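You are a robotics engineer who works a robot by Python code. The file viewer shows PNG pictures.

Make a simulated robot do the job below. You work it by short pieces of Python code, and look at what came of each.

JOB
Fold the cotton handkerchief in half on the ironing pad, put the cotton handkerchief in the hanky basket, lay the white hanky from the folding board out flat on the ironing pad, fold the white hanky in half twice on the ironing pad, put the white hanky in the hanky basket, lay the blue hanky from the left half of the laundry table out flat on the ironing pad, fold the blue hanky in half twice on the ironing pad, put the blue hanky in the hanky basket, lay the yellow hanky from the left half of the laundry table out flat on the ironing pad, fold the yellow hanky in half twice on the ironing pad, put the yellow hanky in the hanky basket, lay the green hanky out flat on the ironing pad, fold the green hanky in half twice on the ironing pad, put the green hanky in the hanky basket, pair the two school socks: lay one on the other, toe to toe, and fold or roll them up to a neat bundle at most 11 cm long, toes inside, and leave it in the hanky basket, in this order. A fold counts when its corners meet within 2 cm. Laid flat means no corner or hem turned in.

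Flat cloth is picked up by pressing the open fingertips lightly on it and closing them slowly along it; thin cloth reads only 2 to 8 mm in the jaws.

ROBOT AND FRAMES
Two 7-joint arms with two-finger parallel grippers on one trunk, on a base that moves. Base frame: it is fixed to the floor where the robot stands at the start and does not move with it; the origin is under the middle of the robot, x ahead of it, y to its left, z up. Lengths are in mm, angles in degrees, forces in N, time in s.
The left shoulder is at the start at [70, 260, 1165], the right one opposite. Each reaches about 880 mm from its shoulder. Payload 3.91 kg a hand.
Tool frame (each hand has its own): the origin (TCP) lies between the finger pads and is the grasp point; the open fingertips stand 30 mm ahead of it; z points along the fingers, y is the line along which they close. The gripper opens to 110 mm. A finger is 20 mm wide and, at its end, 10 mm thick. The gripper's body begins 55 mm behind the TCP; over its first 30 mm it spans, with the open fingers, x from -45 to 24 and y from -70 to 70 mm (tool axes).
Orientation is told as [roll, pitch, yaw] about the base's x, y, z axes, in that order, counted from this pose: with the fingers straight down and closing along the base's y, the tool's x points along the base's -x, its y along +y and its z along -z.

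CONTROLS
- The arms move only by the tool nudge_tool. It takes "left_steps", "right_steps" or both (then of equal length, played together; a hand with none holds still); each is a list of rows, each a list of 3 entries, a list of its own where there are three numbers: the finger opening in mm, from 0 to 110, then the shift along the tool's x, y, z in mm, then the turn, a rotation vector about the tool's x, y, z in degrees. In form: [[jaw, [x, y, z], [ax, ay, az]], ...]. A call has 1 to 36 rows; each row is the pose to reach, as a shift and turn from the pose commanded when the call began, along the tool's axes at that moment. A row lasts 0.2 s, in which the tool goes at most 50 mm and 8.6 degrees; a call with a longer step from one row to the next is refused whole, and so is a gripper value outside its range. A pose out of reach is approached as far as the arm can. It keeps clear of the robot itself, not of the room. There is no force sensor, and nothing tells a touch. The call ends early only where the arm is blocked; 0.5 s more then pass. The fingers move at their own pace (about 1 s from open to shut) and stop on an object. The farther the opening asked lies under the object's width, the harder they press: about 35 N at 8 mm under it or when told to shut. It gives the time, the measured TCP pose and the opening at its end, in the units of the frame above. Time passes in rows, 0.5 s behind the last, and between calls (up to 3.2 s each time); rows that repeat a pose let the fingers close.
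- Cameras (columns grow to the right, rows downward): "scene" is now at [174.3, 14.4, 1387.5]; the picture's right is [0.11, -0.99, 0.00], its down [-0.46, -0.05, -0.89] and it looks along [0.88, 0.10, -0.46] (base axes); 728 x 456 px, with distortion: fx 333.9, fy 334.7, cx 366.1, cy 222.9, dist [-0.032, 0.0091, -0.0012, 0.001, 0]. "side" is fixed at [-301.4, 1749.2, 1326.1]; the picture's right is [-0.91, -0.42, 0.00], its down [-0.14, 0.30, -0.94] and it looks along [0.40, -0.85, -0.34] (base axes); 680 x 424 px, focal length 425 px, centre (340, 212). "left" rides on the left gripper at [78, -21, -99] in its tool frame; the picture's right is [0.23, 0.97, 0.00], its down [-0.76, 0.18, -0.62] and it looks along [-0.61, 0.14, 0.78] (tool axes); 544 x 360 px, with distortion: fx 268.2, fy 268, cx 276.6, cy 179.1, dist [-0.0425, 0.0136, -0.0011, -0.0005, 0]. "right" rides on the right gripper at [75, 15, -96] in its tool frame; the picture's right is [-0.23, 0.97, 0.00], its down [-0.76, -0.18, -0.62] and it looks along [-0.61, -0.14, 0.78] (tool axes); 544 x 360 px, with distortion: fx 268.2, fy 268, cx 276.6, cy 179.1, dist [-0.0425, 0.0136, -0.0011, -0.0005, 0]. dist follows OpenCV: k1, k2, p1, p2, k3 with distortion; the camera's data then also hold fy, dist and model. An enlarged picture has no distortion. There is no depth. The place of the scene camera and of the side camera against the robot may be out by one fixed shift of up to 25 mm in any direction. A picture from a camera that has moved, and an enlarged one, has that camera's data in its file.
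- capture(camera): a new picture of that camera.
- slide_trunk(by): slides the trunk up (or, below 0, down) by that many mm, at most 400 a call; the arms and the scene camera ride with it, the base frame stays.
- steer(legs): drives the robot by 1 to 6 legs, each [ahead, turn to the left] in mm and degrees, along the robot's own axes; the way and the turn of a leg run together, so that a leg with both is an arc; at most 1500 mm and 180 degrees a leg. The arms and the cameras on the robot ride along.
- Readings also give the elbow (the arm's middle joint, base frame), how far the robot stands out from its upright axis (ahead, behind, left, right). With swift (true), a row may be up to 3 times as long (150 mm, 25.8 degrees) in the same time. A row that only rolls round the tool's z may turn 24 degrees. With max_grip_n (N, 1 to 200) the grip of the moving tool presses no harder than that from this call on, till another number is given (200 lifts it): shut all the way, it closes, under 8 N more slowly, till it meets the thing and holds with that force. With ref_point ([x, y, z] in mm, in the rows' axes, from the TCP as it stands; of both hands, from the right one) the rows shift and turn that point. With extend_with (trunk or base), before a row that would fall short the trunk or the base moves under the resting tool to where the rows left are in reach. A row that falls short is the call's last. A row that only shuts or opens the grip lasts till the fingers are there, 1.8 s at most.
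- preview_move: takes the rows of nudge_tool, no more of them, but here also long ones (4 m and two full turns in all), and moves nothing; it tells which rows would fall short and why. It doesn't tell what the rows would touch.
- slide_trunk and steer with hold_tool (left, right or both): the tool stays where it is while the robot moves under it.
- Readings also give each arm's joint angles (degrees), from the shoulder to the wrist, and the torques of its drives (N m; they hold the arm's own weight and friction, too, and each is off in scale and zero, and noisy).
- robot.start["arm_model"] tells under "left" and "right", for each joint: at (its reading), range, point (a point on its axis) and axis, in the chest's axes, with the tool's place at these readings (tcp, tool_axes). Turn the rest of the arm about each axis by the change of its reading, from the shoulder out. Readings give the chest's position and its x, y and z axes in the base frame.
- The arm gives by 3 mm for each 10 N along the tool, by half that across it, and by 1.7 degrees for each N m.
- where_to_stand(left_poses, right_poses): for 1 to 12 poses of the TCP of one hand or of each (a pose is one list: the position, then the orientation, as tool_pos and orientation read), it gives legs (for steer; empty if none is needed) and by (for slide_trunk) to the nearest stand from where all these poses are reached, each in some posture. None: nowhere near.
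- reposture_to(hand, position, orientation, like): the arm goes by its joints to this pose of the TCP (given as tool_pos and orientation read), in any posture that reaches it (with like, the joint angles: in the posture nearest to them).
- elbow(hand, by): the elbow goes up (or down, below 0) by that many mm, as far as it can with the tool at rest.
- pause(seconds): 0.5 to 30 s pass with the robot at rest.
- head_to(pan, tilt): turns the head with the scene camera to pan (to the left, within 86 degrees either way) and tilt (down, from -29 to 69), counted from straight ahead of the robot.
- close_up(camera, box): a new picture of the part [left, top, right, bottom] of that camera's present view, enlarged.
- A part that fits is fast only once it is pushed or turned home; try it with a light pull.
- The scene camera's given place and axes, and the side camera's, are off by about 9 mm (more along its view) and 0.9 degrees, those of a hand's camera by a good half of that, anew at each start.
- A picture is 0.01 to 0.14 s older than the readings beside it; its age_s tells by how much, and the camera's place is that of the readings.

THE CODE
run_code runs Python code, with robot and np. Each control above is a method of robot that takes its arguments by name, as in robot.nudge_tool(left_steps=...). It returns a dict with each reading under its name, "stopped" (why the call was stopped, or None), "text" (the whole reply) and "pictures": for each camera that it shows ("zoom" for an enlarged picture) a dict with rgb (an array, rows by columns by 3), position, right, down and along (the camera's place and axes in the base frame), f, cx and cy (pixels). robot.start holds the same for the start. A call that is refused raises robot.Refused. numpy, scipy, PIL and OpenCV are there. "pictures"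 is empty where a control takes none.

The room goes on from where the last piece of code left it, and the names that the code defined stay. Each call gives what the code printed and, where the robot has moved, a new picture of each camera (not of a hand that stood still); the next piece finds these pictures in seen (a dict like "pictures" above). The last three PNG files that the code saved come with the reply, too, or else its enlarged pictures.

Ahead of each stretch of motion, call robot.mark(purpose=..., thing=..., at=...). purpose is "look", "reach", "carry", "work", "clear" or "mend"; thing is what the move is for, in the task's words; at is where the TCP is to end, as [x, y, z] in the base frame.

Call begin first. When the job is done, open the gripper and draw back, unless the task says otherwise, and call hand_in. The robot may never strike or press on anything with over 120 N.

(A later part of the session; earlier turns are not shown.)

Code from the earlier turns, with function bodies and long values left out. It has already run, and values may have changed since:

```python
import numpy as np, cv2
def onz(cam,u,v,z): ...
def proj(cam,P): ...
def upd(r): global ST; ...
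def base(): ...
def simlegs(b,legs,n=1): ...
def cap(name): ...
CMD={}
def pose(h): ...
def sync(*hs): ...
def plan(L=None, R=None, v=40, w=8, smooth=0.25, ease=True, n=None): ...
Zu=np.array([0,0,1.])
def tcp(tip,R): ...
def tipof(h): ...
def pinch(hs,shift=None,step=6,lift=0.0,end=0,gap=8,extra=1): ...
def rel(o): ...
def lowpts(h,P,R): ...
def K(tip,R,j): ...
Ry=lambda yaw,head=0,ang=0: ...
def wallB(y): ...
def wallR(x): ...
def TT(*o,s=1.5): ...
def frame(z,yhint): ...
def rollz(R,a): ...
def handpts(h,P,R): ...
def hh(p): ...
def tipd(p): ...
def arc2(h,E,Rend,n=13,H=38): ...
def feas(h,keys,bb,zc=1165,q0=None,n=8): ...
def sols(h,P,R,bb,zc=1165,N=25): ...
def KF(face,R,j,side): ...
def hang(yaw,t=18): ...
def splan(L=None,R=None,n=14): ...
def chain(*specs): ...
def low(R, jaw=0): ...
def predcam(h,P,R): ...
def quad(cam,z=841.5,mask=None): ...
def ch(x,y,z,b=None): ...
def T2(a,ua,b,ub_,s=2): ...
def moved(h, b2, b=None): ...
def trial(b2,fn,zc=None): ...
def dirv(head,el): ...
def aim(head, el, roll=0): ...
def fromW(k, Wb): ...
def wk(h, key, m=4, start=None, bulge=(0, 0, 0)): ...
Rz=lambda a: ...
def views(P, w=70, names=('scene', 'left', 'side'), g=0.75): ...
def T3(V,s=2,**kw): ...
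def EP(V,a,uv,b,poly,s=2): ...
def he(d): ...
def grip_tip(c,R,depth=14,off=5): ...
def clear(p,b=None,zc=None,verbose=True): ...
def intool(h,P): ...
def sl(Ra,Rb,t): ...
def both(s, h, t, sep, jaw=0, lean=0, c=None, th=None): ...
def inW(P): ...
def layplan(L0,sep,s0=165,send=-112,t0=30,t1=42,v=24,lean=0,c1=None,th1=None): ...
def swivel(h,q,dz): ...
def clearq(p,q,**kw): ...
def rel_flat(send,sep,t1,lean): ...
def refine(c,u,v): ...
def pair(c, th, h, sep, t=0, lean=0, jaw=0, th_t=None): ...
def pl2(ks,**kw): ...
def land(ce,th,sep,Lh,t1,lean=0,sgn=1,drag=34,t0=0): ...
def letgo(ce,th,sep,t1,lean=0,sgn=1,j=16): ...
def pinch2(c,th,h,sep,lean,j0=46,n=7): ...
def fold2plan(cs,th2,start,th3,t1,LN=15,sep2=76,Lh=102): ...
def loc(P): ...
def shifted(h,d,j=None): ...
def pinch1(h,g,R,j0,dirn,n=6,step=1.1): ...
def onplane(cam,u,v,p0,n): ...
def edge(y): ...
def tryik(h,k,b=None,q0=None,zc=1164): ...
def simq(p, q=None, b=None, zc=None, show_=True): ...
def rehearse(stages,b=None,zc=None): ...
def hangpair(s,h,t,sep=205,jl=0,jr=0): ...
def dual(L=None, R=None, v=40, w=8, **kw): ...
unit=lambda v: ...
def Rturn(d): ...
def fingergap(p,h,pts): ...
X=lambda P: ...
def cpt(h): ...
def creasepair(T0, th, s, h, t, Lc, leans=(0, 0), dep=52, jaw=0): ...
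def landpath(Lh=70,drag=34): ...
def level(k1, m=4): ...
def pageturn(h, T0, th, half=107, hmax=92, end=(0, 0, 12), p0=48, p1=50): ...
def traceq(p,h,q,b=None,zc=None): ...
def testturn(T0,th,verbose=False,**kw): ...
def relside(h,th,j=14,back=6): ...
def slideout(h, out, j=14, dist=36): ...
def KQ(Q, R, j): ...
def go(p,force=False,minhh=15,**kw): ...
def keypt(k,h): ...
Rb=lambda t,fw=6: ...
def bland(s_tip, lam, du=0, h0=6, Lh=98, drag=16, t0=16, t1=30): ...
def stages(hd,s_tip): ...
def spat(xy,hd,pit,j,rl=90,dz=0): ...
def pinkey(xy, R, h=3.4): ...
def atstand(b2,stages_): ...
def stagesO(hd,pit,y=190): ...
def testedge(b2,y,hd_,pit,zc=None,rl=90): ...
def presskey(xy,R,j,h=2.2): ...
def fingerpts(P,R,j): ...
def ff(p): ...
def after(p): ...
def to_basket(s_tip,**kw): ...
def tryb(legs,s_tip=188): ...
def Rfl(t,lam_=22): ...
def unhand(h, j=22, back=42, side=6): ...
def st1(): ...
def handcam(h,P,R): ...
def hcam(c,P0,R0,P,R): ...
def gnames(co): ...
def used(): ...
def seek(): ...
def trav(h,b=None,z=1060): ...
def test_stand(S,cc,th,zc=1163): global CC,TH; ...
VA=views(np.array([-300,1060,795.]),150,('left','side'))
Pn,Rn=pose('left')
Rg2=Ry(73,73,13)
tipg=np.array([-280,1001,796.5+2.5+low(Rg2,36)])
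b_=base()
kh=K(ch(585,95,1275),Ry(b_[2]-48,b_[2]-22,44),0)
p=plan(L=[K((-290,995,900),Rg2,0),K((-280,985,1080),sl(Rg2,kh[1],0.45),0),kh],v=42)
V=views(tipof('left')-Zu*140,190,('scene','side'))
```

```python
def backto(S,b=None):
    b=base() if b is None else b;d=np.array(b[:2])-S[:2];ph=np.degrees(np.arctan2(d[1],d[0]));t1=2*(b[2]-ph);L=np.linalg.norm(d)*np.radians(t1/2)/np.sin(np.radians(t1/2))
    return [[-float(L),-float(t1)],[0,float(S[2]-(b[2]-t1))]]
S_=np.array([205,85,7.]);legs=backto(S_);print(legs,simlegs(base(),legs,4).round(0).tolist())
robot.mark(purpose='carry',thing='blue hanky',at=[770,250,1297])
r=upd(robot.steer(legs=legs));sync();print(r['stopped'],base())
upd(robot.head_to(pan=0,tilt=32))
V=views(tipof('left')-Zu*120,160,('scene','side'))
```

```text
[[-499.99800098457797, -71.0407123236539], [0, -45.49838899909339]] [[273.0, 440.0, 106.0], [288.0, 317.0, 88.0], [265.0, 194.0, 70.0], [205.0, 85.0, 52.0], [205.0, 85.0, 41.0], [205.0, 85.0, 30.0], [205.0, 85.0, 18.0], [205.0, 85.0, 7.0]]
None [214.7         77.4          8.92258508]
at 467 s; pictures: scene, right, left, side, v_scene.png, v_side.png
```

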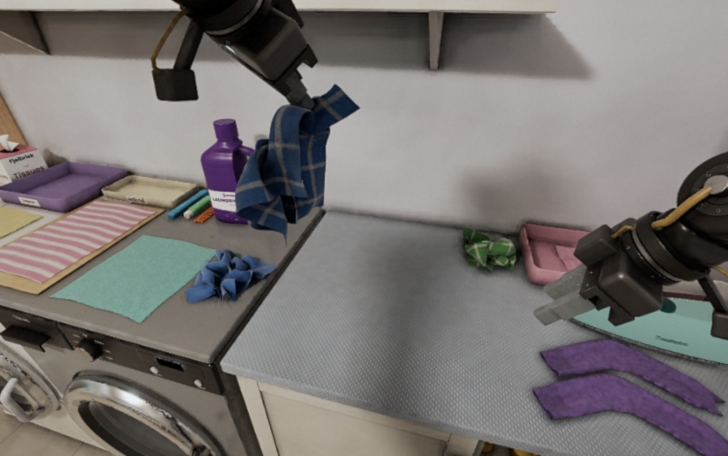

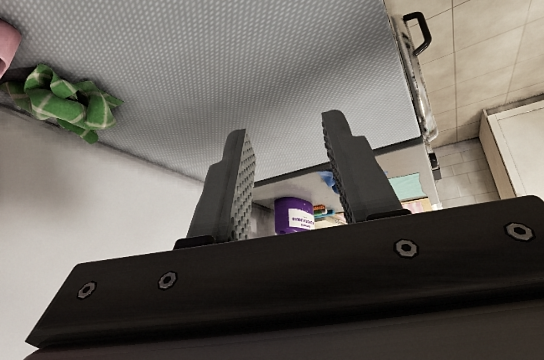

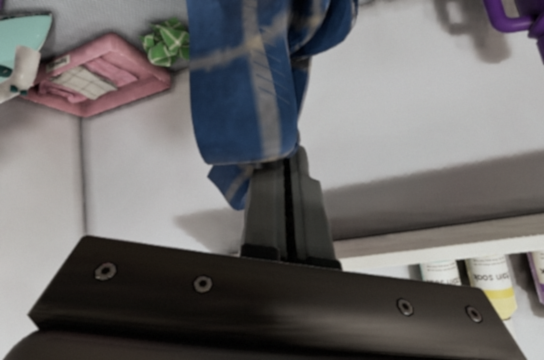

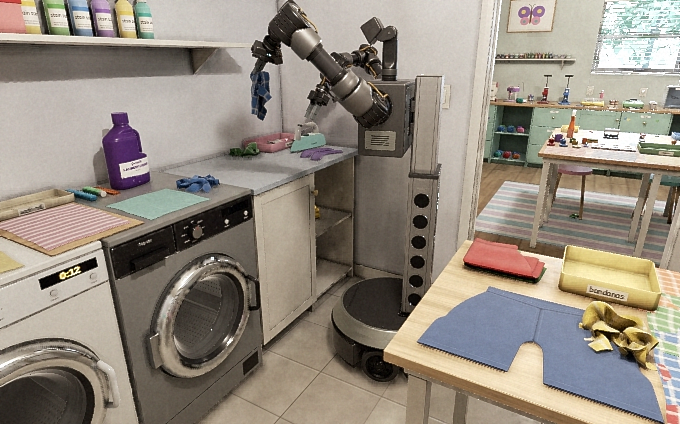

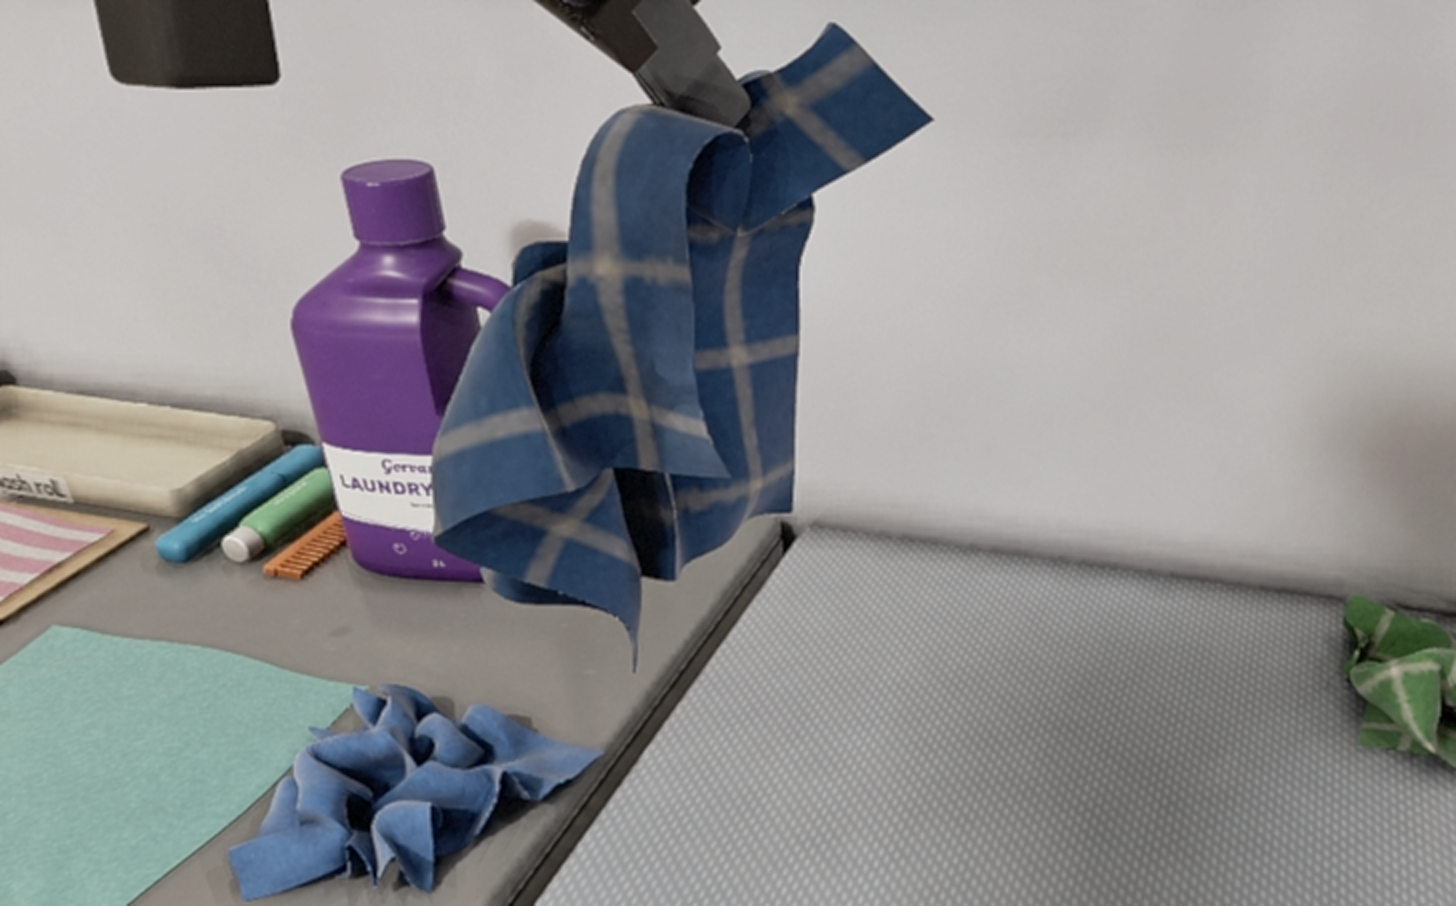

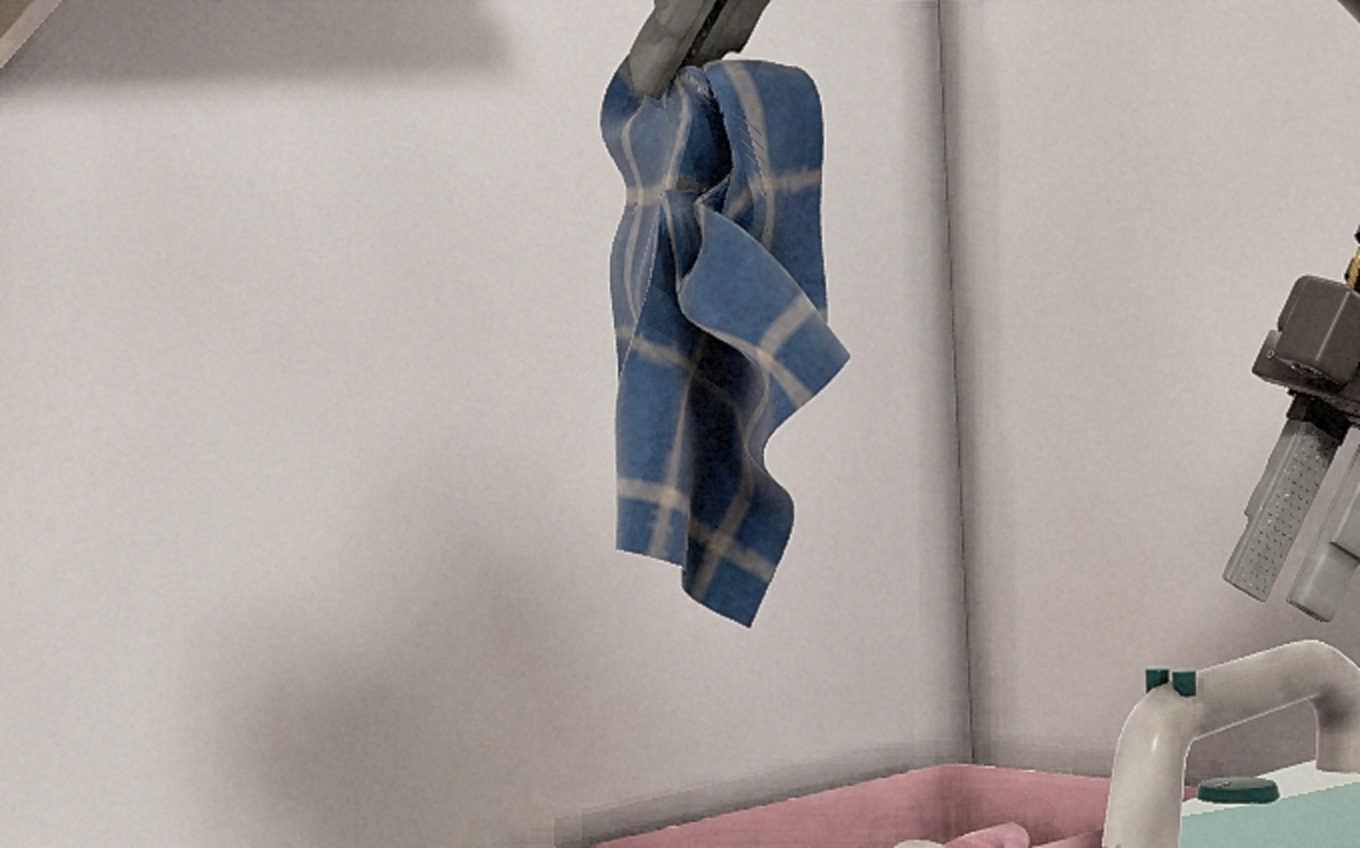

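```python
print('tip',tipof('left').round(1),{k_:(proj(V[k_],np.array([tipof('left')]))[0]*2).round(0).tolist() for k_ in V})
print('D',T3(V,scene=(634,672),side=(750,628)))
print('C',T3(V,scene=(793,512),side=(617,549)))
print('hem pt',T3(V,scene=(433,540),side=(850,357)))
D_=T3(V,scene=(634,672),side=(750,628))[0]
V=views(D_+Zu*30,60,('scene','side'),g=0.6)
```

```text
tip [ 776.4  261.5 1275.5] {'scene': [709.0, 105.0], 'side': [664.0, 84.0]}
D (array([ 732.7,  291. , 1090.1]), [0.6, 0.6])
C (array([ 816.4,  254.8, 1111.3]), [0.9, 0.9])
hem pt (array([ 666.6,  313.1, 1184.5]), [4.9, 4.9])
at 467 s; pictures: v_scene.png, v_side.png
```

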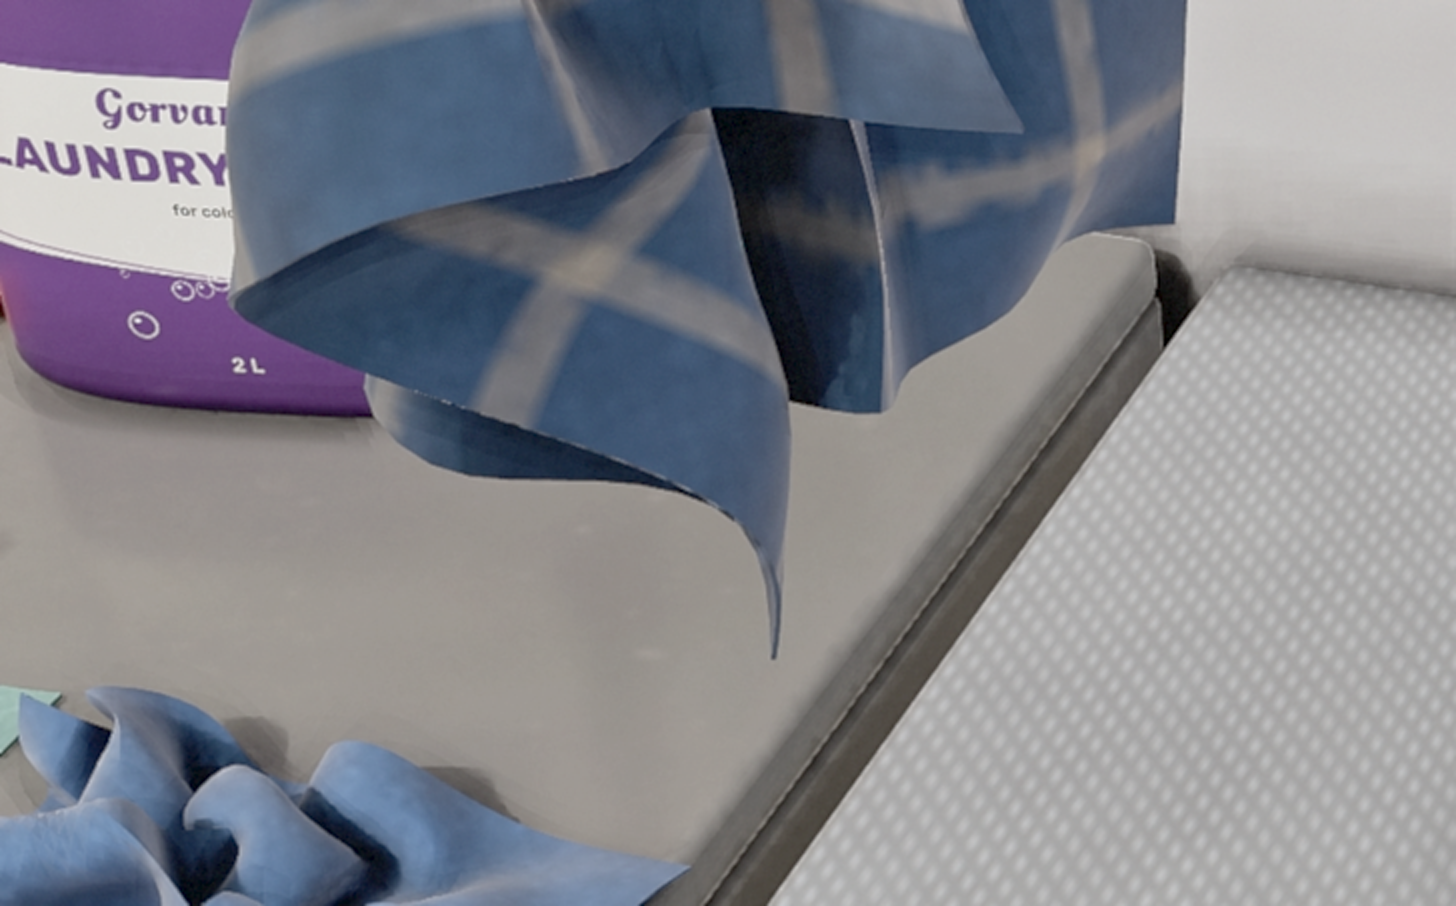

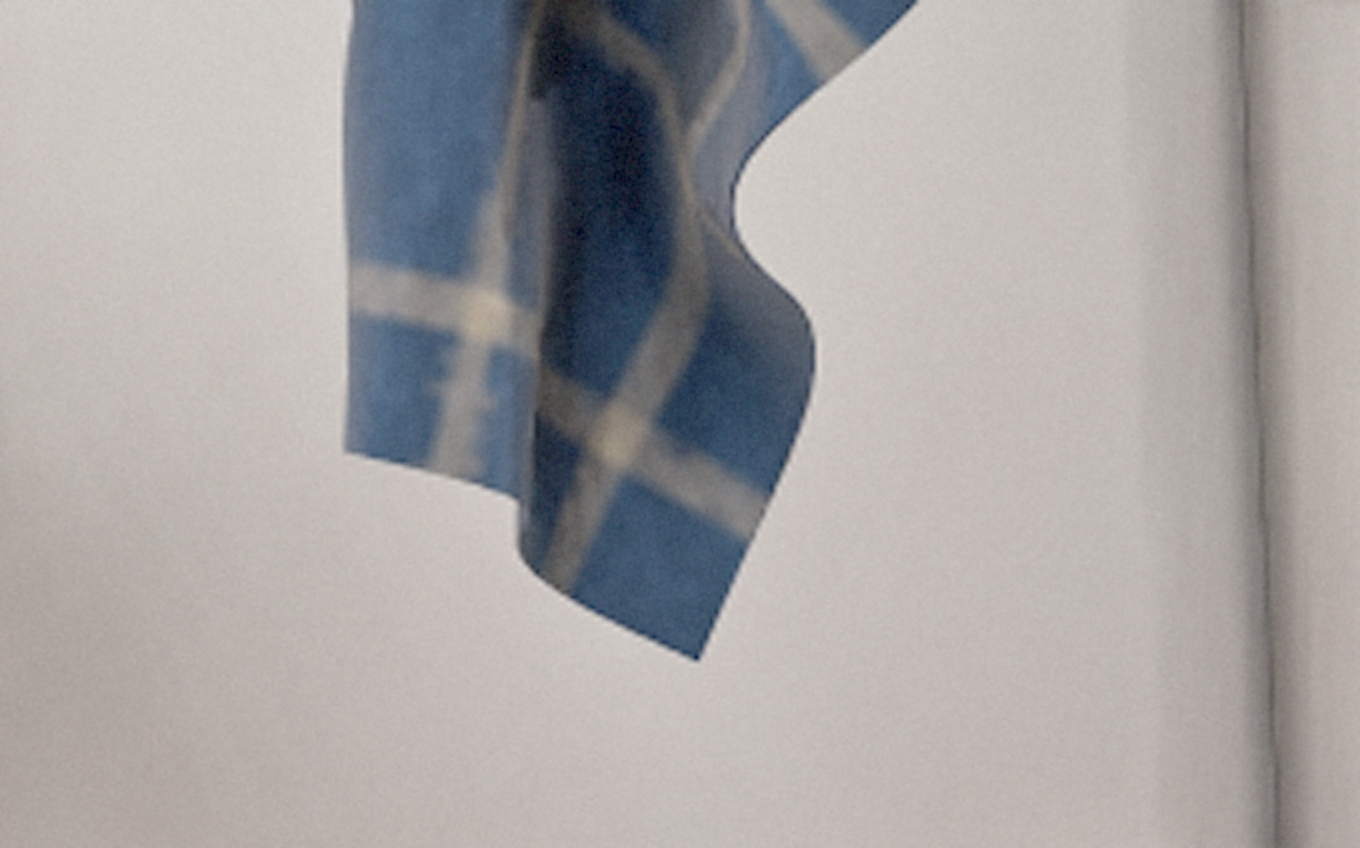

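```python
Vb=views(tipof('left')-Zu*120,160,('scene','side'))
Bc,e_=T3(Vb,scene=(728,477),side=(850,357));print(Bc,e_)
V=views(Bc+np.array([0,10,15]),50,('scene','side'),g=0.6)
```

```text
[ 715.7  243.4 1181.4] [0.7, 0.7]
at 467 s; pictures: v_scene.png, v_side.png
```

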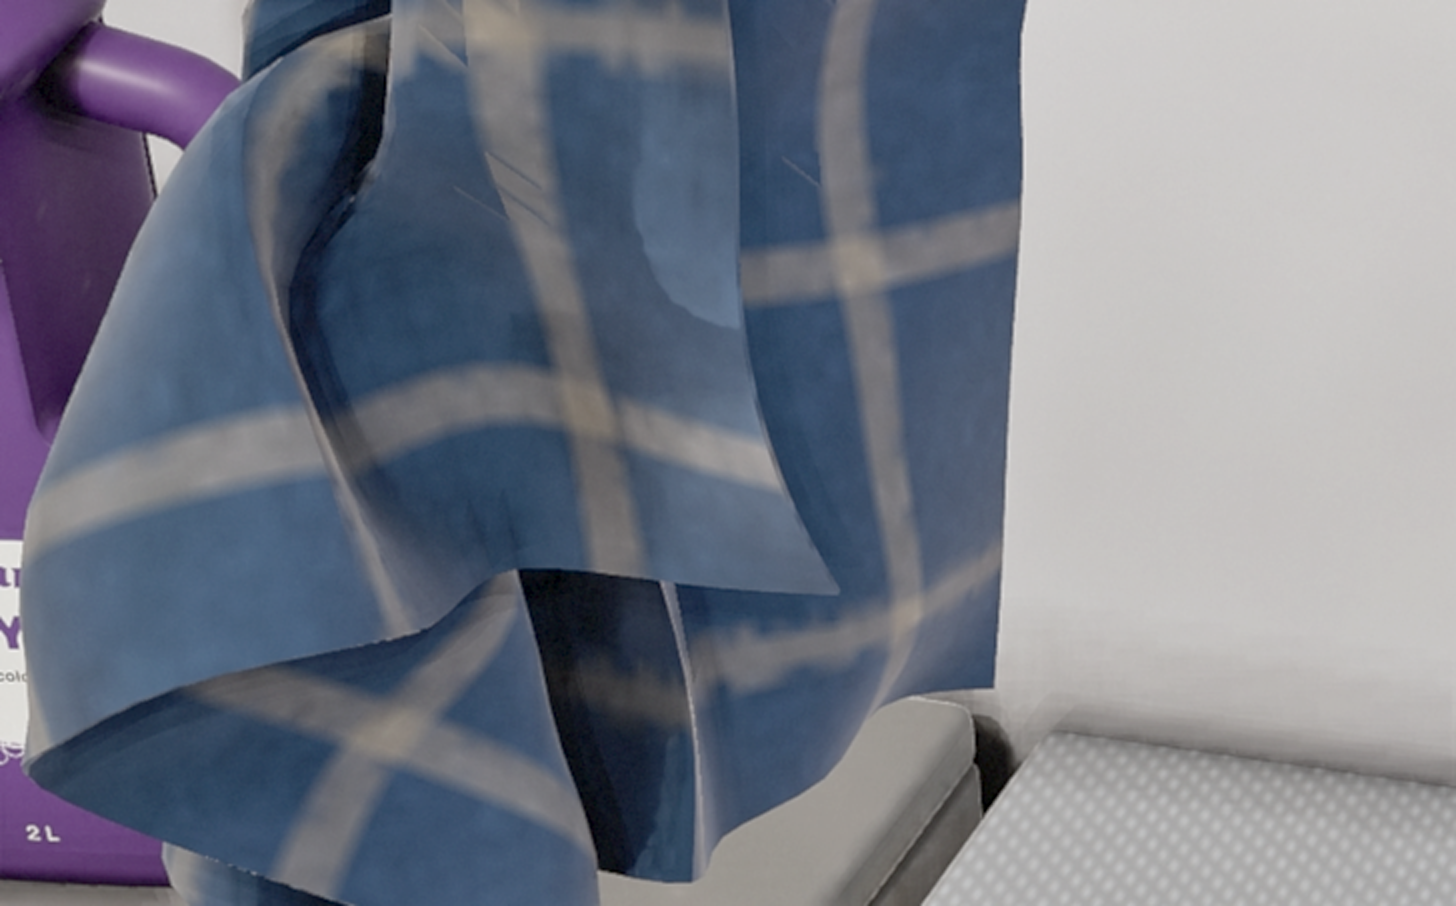

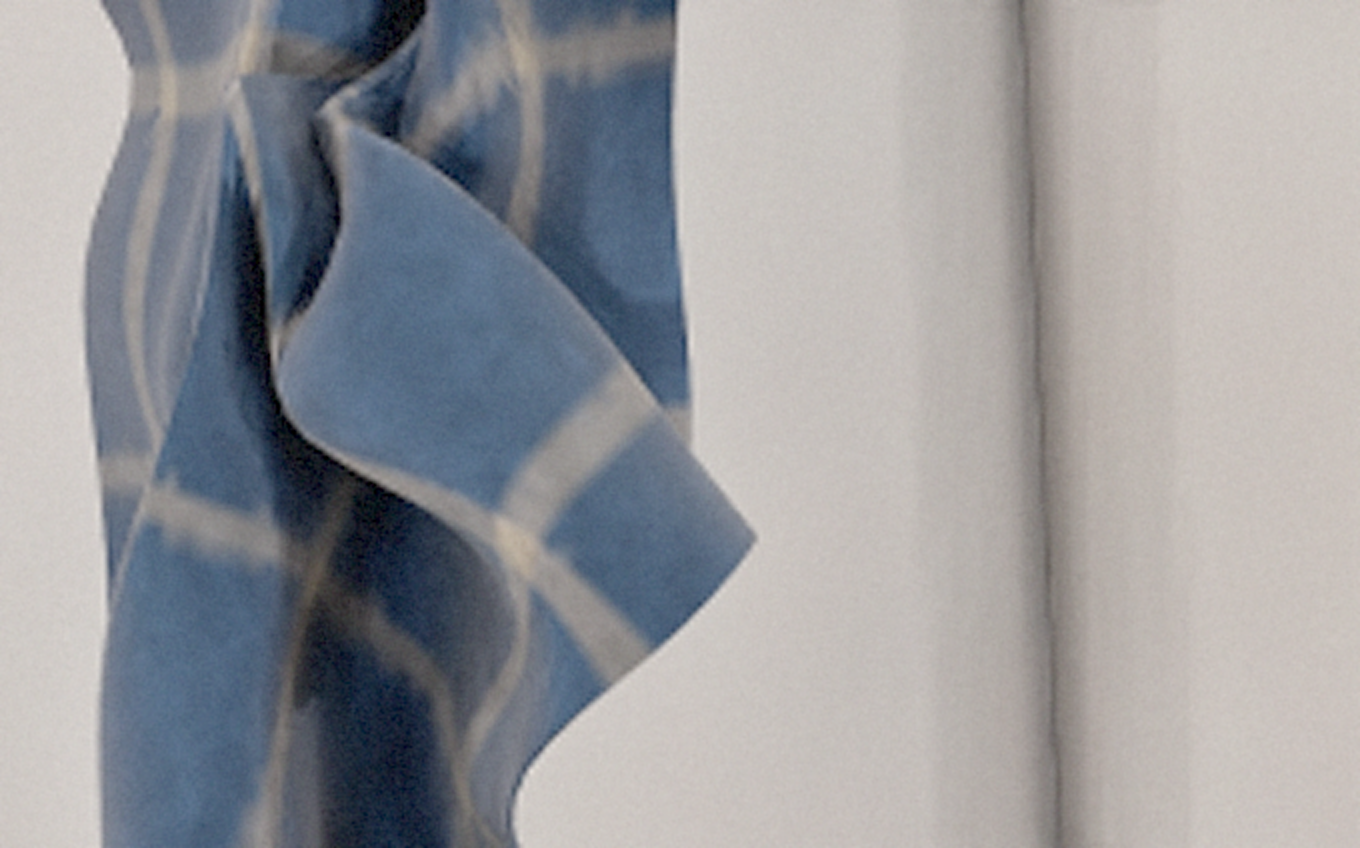

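```python
e1,r1=T3(V,scene=(772,465),side=(692,422));e2,r2=T3(V,scene=(733,40),side=(674,35));x2,r3=T3(V,scene=(505,30),side=(527,55))
print(e1,r1,e2,r2,x2,r3,np.linalg.norm(e1-e2),np.linalg.norm(x2-e2))
def atdist(cam,uv,P,d,s=2):
    # points on the pixel's ray that lie d from P
    o=np.array(cam['position'],float);q=onz(cam,uv[0]/s,uv[1]/s,1000 if o[2]>1100 else 500);w=unit(q-o)
    if w@np.array(cam['along'])<0: w=-w
    t=(P-o)@w;m=np.linalg.norm(o+t*w-P);h=np.sqrt(max(d*d-m*m,0));return (o+(t-h)*w).round(1),(o+(t+h)*w).round(1),round(m,1)
print('corner',atdist(V['scene'],(838,594),e1,24))
print('cross',atdist(V['scene'],(592,408),e1,24))
```

```text
[ 719.3  250.4 1196. ] [1.4, 1.4] [ 719.2  250.2 1243.7] [1.0, 1.0] [ 723.3  276.8 1242. ] [1.4, 1.4] 47.7005241061354 26.967758527545453
corner (array([ 700.4,  237.2, 1189.4]), array([ 728.5,  247.4, 1174. ]), np.float64(17.1))
cross (array([ 702.6,  263.2, 1207.6]), array([ 725.9,  273.5, 1196.2]), np.float64(19.5))
at 467 s; pictures: none, as the robot has not moved
```

```python
Rr=aim(74,-4,180);cB=np.array([716,243,1181.])
tg_=grip_tip(cB,Rr,15,6)
robot.mark(purpose='reach',thing='blue hanky',at=[float(x) for x in tcp(tg_,Rr)])
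p=plan(R=wk('right',K(tg_-Rr[:,2]*50,Rr,34)),v=42)
simq(p);print(hh(p))
r=go(p)
V=views(cB+np.array([0,8,10]),50,('scene','right'),g=0.6)
```

```text
right margin [36, 58, 32, 11, 34, 89, 49] err 0.0
[283, 256, 230, 204, 180, 157, 133, 111, 102]
right {'wall': 46, 'back': 464, 'shelf': 307, 'top': 240, 'err': 0} end q [104.  35. -98. 127.  -2. -26. 102.] elbow [ 668. -310. 1239.]
9 rows; every row is in reach
left [ 756.3  266.7 1297. ] [22.8, -38.5, -47.3] gap 2.0 err [ 0.1  0.4 -0.1] 0.0 q [139, 24, -96, 99, -71, 10, 125] tq [17.83, 0.0, 5.95, -3.45] elb [459.0, 506.0, 1431.0]
right [ 698.1  181.5 1191.9] [-0.1, -85.8, 74.2] gap 33.7 err [-0.1  0.4  0.4] 0.2 q [104, 35, -98, 127, -3, -26, 103] tq [18.68, -1.05, 7.83, -2.02] elb [668.0, -309.0, 1240.0]
t 469.4 chest [214.8, 77.8, 1162.9]
at 470 s; pictures: scene, right, side, v_scene.png, v_right.png
```

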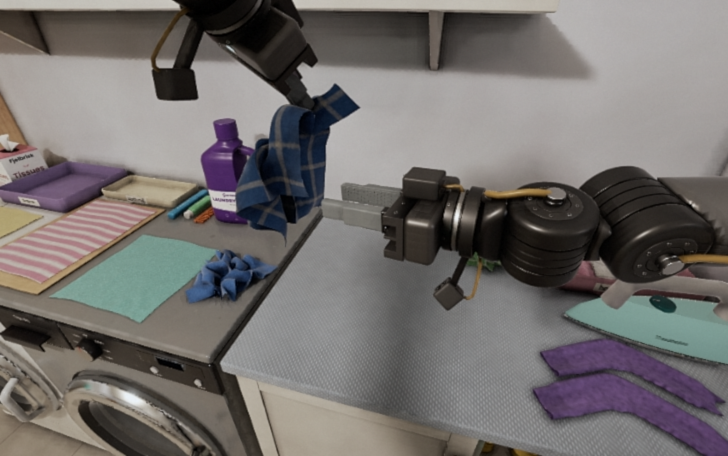

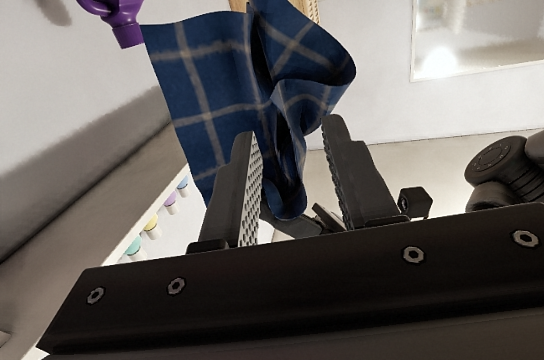

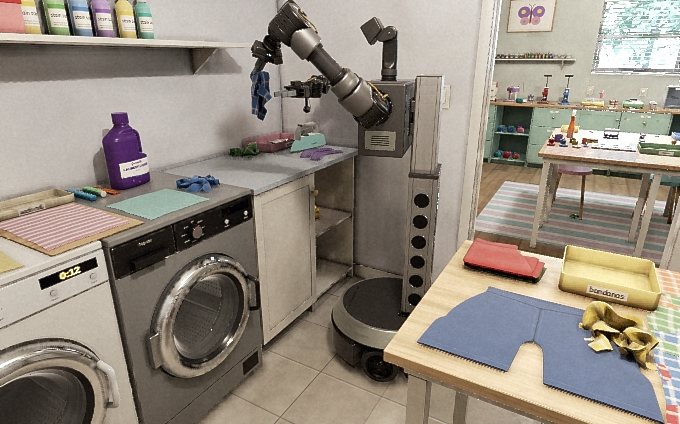

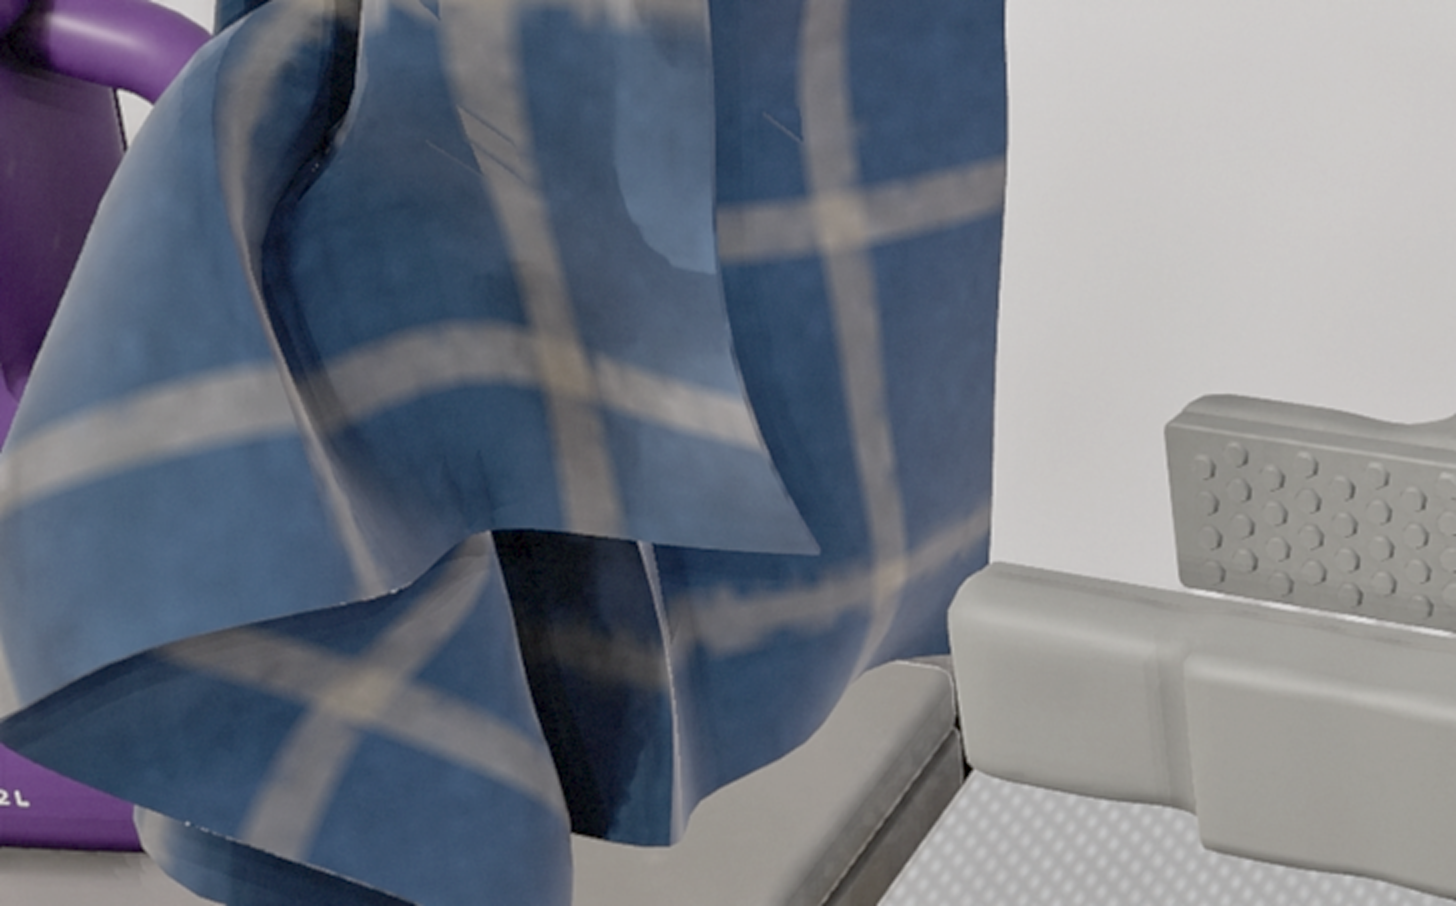

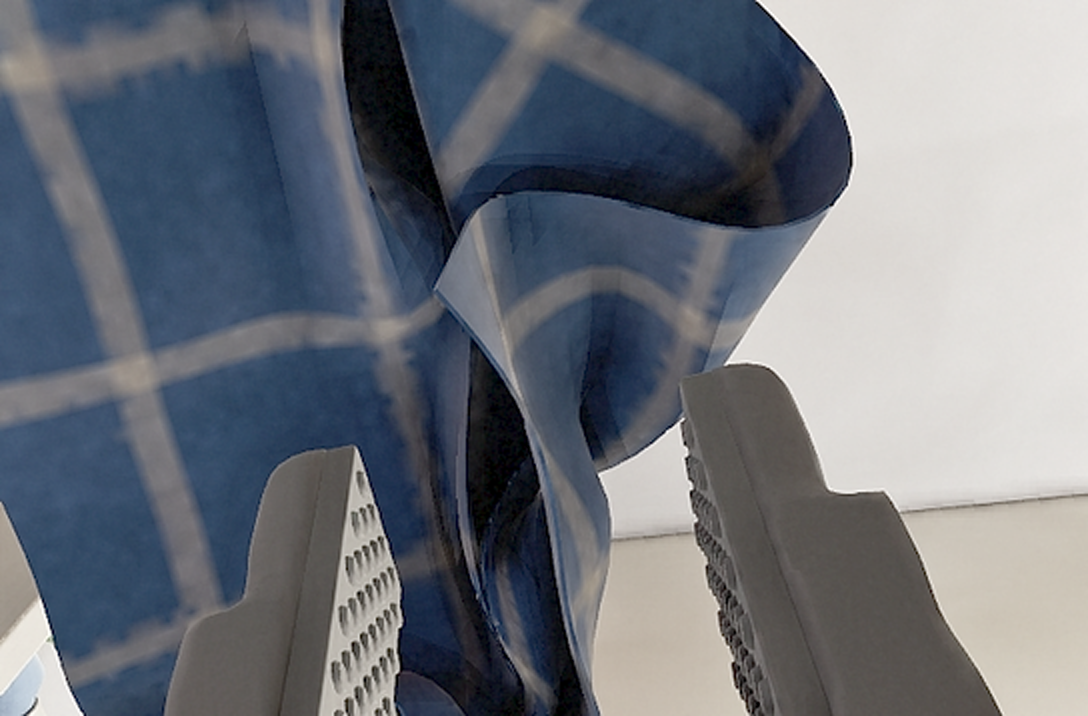

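```python
cB,e_=T3(V,scene=(820,554),right=(432,291));print(cB,e_,intool('right',cB))
for nm,a_,b_ in[('hemline',(598,535),(472,218)),('vert line end',(752,425),(510,385)),('cross',(565,365),(503,340))]:
    q_,e_=T3(V,scene=a_,right=b_);print(nm,q_,e_,intool('right',q_))
Pn,Rn=pose('right')
print((proj(V['scene'],np.array([Pn+Rn@np.array([sx*10,sy*17,30.]) for sx in(-1,1) for sy in(-1,1)]))*2).round(0))
```

```text
[ 726.4  245.8 1176.2] [1.1, 1.1] [10.6 -9.6 70.6]
hemline [ 728.5  272.9 1175. ] [1.1, 1.1] [ 9.8 -4.2 97.2]
vert line end [ 721.1  251.  1193.3] [0.1, 0.1] [-6.8 -3.1 72.8]
cross [ 728.9  274.9 1195.3] [0.6, 0.6] [-10.6  -4.   97.8]
[[1154.  398.]
 [ 987.  528.]
 [1171.  567.]
 [1009.  704.]]
at 470 s; pictures: none, as the robot has not moved
```

```python
Pn,Rn=pose('right');Pg=Pn+Rn@np.array([3,-5,57.5]);Rr=CMD['right'][1]
p=chain(lambda:plan(R=[(Pn+Rn@np.array([2.5,-5,28]),Rr,34),(Pg,Rr,34)],v=24),lambda:{'right':[(Pg,Rr,0)]})
r=go(p)
V=views(tipof('right'),50,('scene','right'),g=0.6)
```

```text
right {'wall': 160, 'back': 460, 'shelf': 296, 'top': 239, 'err': 0} end q [102.  27. -98. 119.  -2. -26. 101.] elbow [ 687. -256. 1233.]
5 rows; every row is in reach
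left [ 756.3  266.7 1297. ] [22.8, -38.5, -47.3] gap 2.0 err [ 0.1  0.4 -0.1] 0.0 q [139, 24, -96, 100, -71, 9, 125] tq [19.02, -1.08, 7.4, -4.35] elb [460.0, 507.0, 1431.0]
right [ 718.1  235.4 1184.5] [0.9, -85.7, 73.2] gap 1.6 err [-0.5  0.3 -0.2] 0.3 q [102, 27, -97, 119, -2, -26, 102] tq [20.61, 0.26, 8.26, -1.75] elb [687.0, -255.0, 1232.0]
t 473.1 chest [214.7, 77.8, 1164.1]
at 475 s; pictures: scene, right, side, v_scene.png, v_right.png
```

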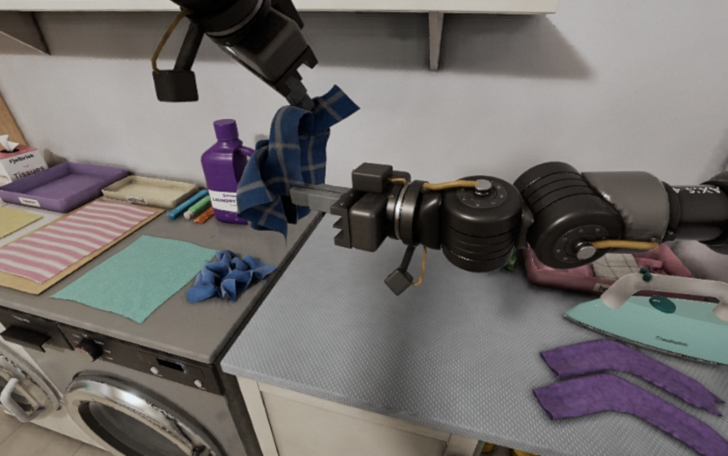

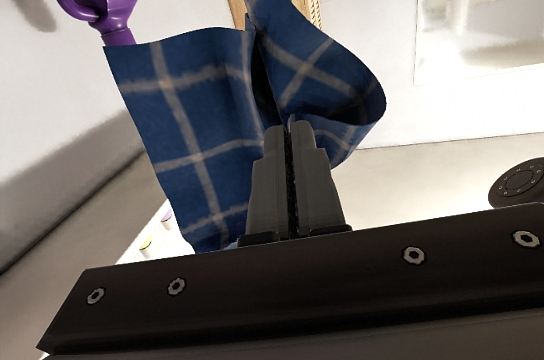

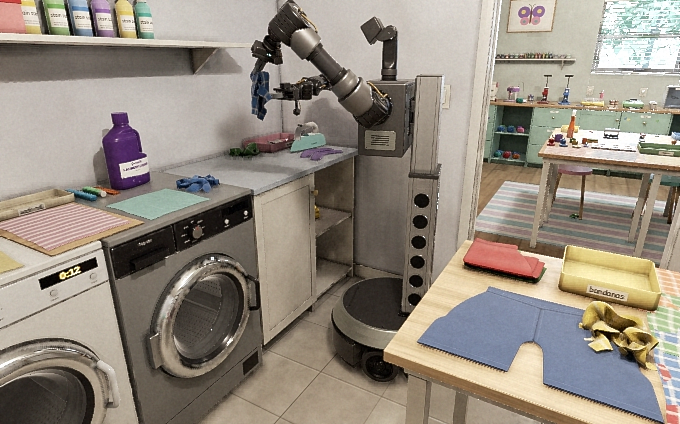

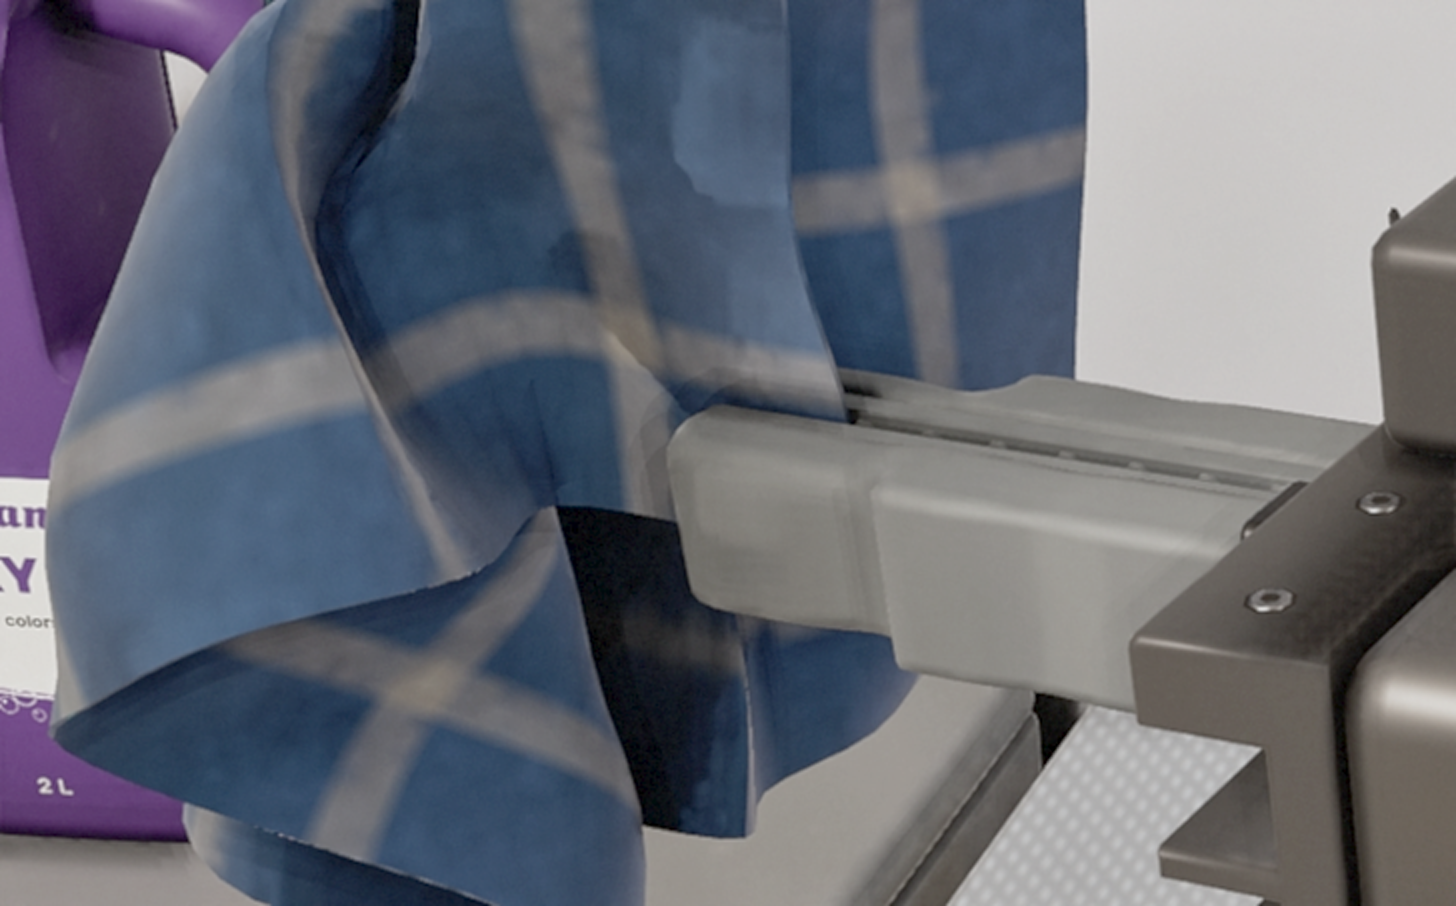

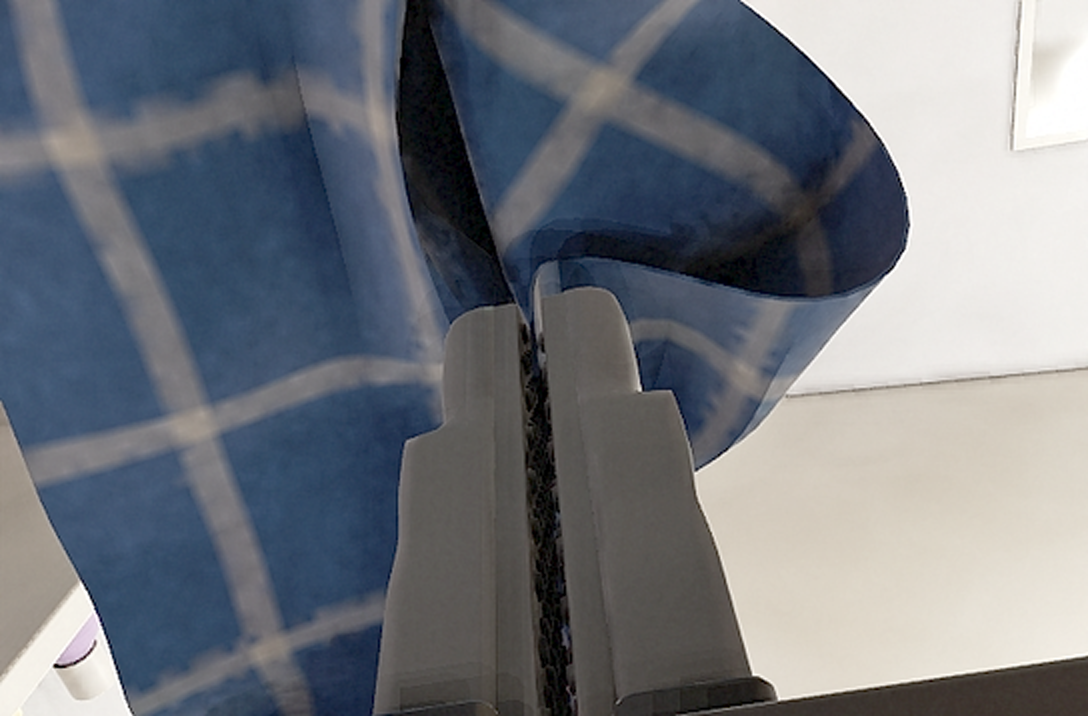

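```python
RL1=aim(-36,-36,180);RR1=aim(72,-28,180)
RL2=aim(-52,-12,180);RR2=Ry(92,35,27)
def sw1(): return plan(L=[K((785,292,1185),RL1,0)],R=[K((755,178,1222),RR1,0)],v=30,w=6)
def sw2(): return {'left':[shifted('left',(0,0,0),32)]}
def sw3(): return dual(L=[K((752,340,1185),sl(RL1,RL2,0.25),32),K((715,335,1060),RL2,32)],R=[K((790,140,1225),RR2,0)],v=36,w=7)
rehearse([('swap',sw1),('open',sw2),('away',sw3)])
```

```text
swap 6 rows, hh 54
left {'wall': 730, 'back': 475, 'shelf': 265, 'top': 329, 'err': 0} end q [120.  44. -92. 113. -51.   0. 124.] elbow [ 459.  621. 1312.]
right {'wall': 153, 'back': 440, 'shelf': 234, 'top': 251, 'err': 0} end q [124.  33. -99. 112. -30.   3. 123.] elbow [ 628. -302. 1349.]
   left margin [33, 49, 52, 31, 15, 107, 45] err 0.2
   right margin [46, 51, 48, 25, 54, 92, 49] err 0.3
open 1 rows, hh 98
left {'wall': 790, 'back': 475, 'shelf': 277, 'top': 329, 'err': 0} end q [120.  44. -92. 113. -51.   0. 124.] elbow [ 459.  621. 1312.]
   left margin [50, 67, 55, 31, 33, 115, 48] err 0.2
away 9 rows, hh 116
left {'wall': 803, 'back': 483, 'shelf': 286, 'top': 148, 'err': 0} end q [ 87.  69. -96. 125.  -6.   4.  83.] elbow [ 353.  709. 1152.]
right {'wall': 160, 'back': 419, 'shelf': 208, 'top': 349, 'err': 0} end q [ 145.    7. -116.   87.  -56.   32.   95.] elbow [ 555. -153. 1465.]
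   left margin [50, 70, 51, 19, 35, 111, 49] err 0.4
   right margin [25, 30, 31, 33, 28, 83, 50] err 0.2
at 475 s; pictures: none, as the robot has not moved
```

```python
robot.mark(purpose='work',thing='blue hanky',at=[778,131,1252])
r=go(chain(sw1,sw2,sw3))
V=views(tipof('right')-Zu*165,200,('scene','left','side'),g=0.7)
```

```text
right {'wall': 153, 'back': 419, 'shelf': 208, 'top': 251, 'err': 0} end q [ 145.    7. -116.   87.  -56.   32.   95.] elbow [ 555. -153. 1465.]
left {'wall': 730, 'back': 475, 'shelf': 265, 'top': 148, 'err': 0} end q [ 87.  69. -96. 125.  -6.   4.  83.] elbow [ 353.  709. 1152.]
16 rows; every row is in reach
left [ 696.7  358.9 1066.3] [-0.9, -78.1, -50.9] gap 32.0 err [-0.2  0.8  0.1] 0.3 q [85, 69, -94, 125, -7, 4, 83] tq [16.09, 1.13, 9.82, 1.15] elb [351.0, 709.0, 1148.0]
right [ 778.7  132.6 1252.2] [-23.0, -14.5, 94.9] gap 1.7 err [-0.1  0.4  0.5] 0.2 q [144, 7, -116, 87, -57, 33, 95] tq [17.23, 3.69, 4.28, -6.28] elb [555.0, -153.0, 1464.0]
t 480.3 chest [214.6, 77.9, 1163.1]
at 484 s; pictures: scene, right, left, side, v_scene.png, v_left.png, v_side.png
```

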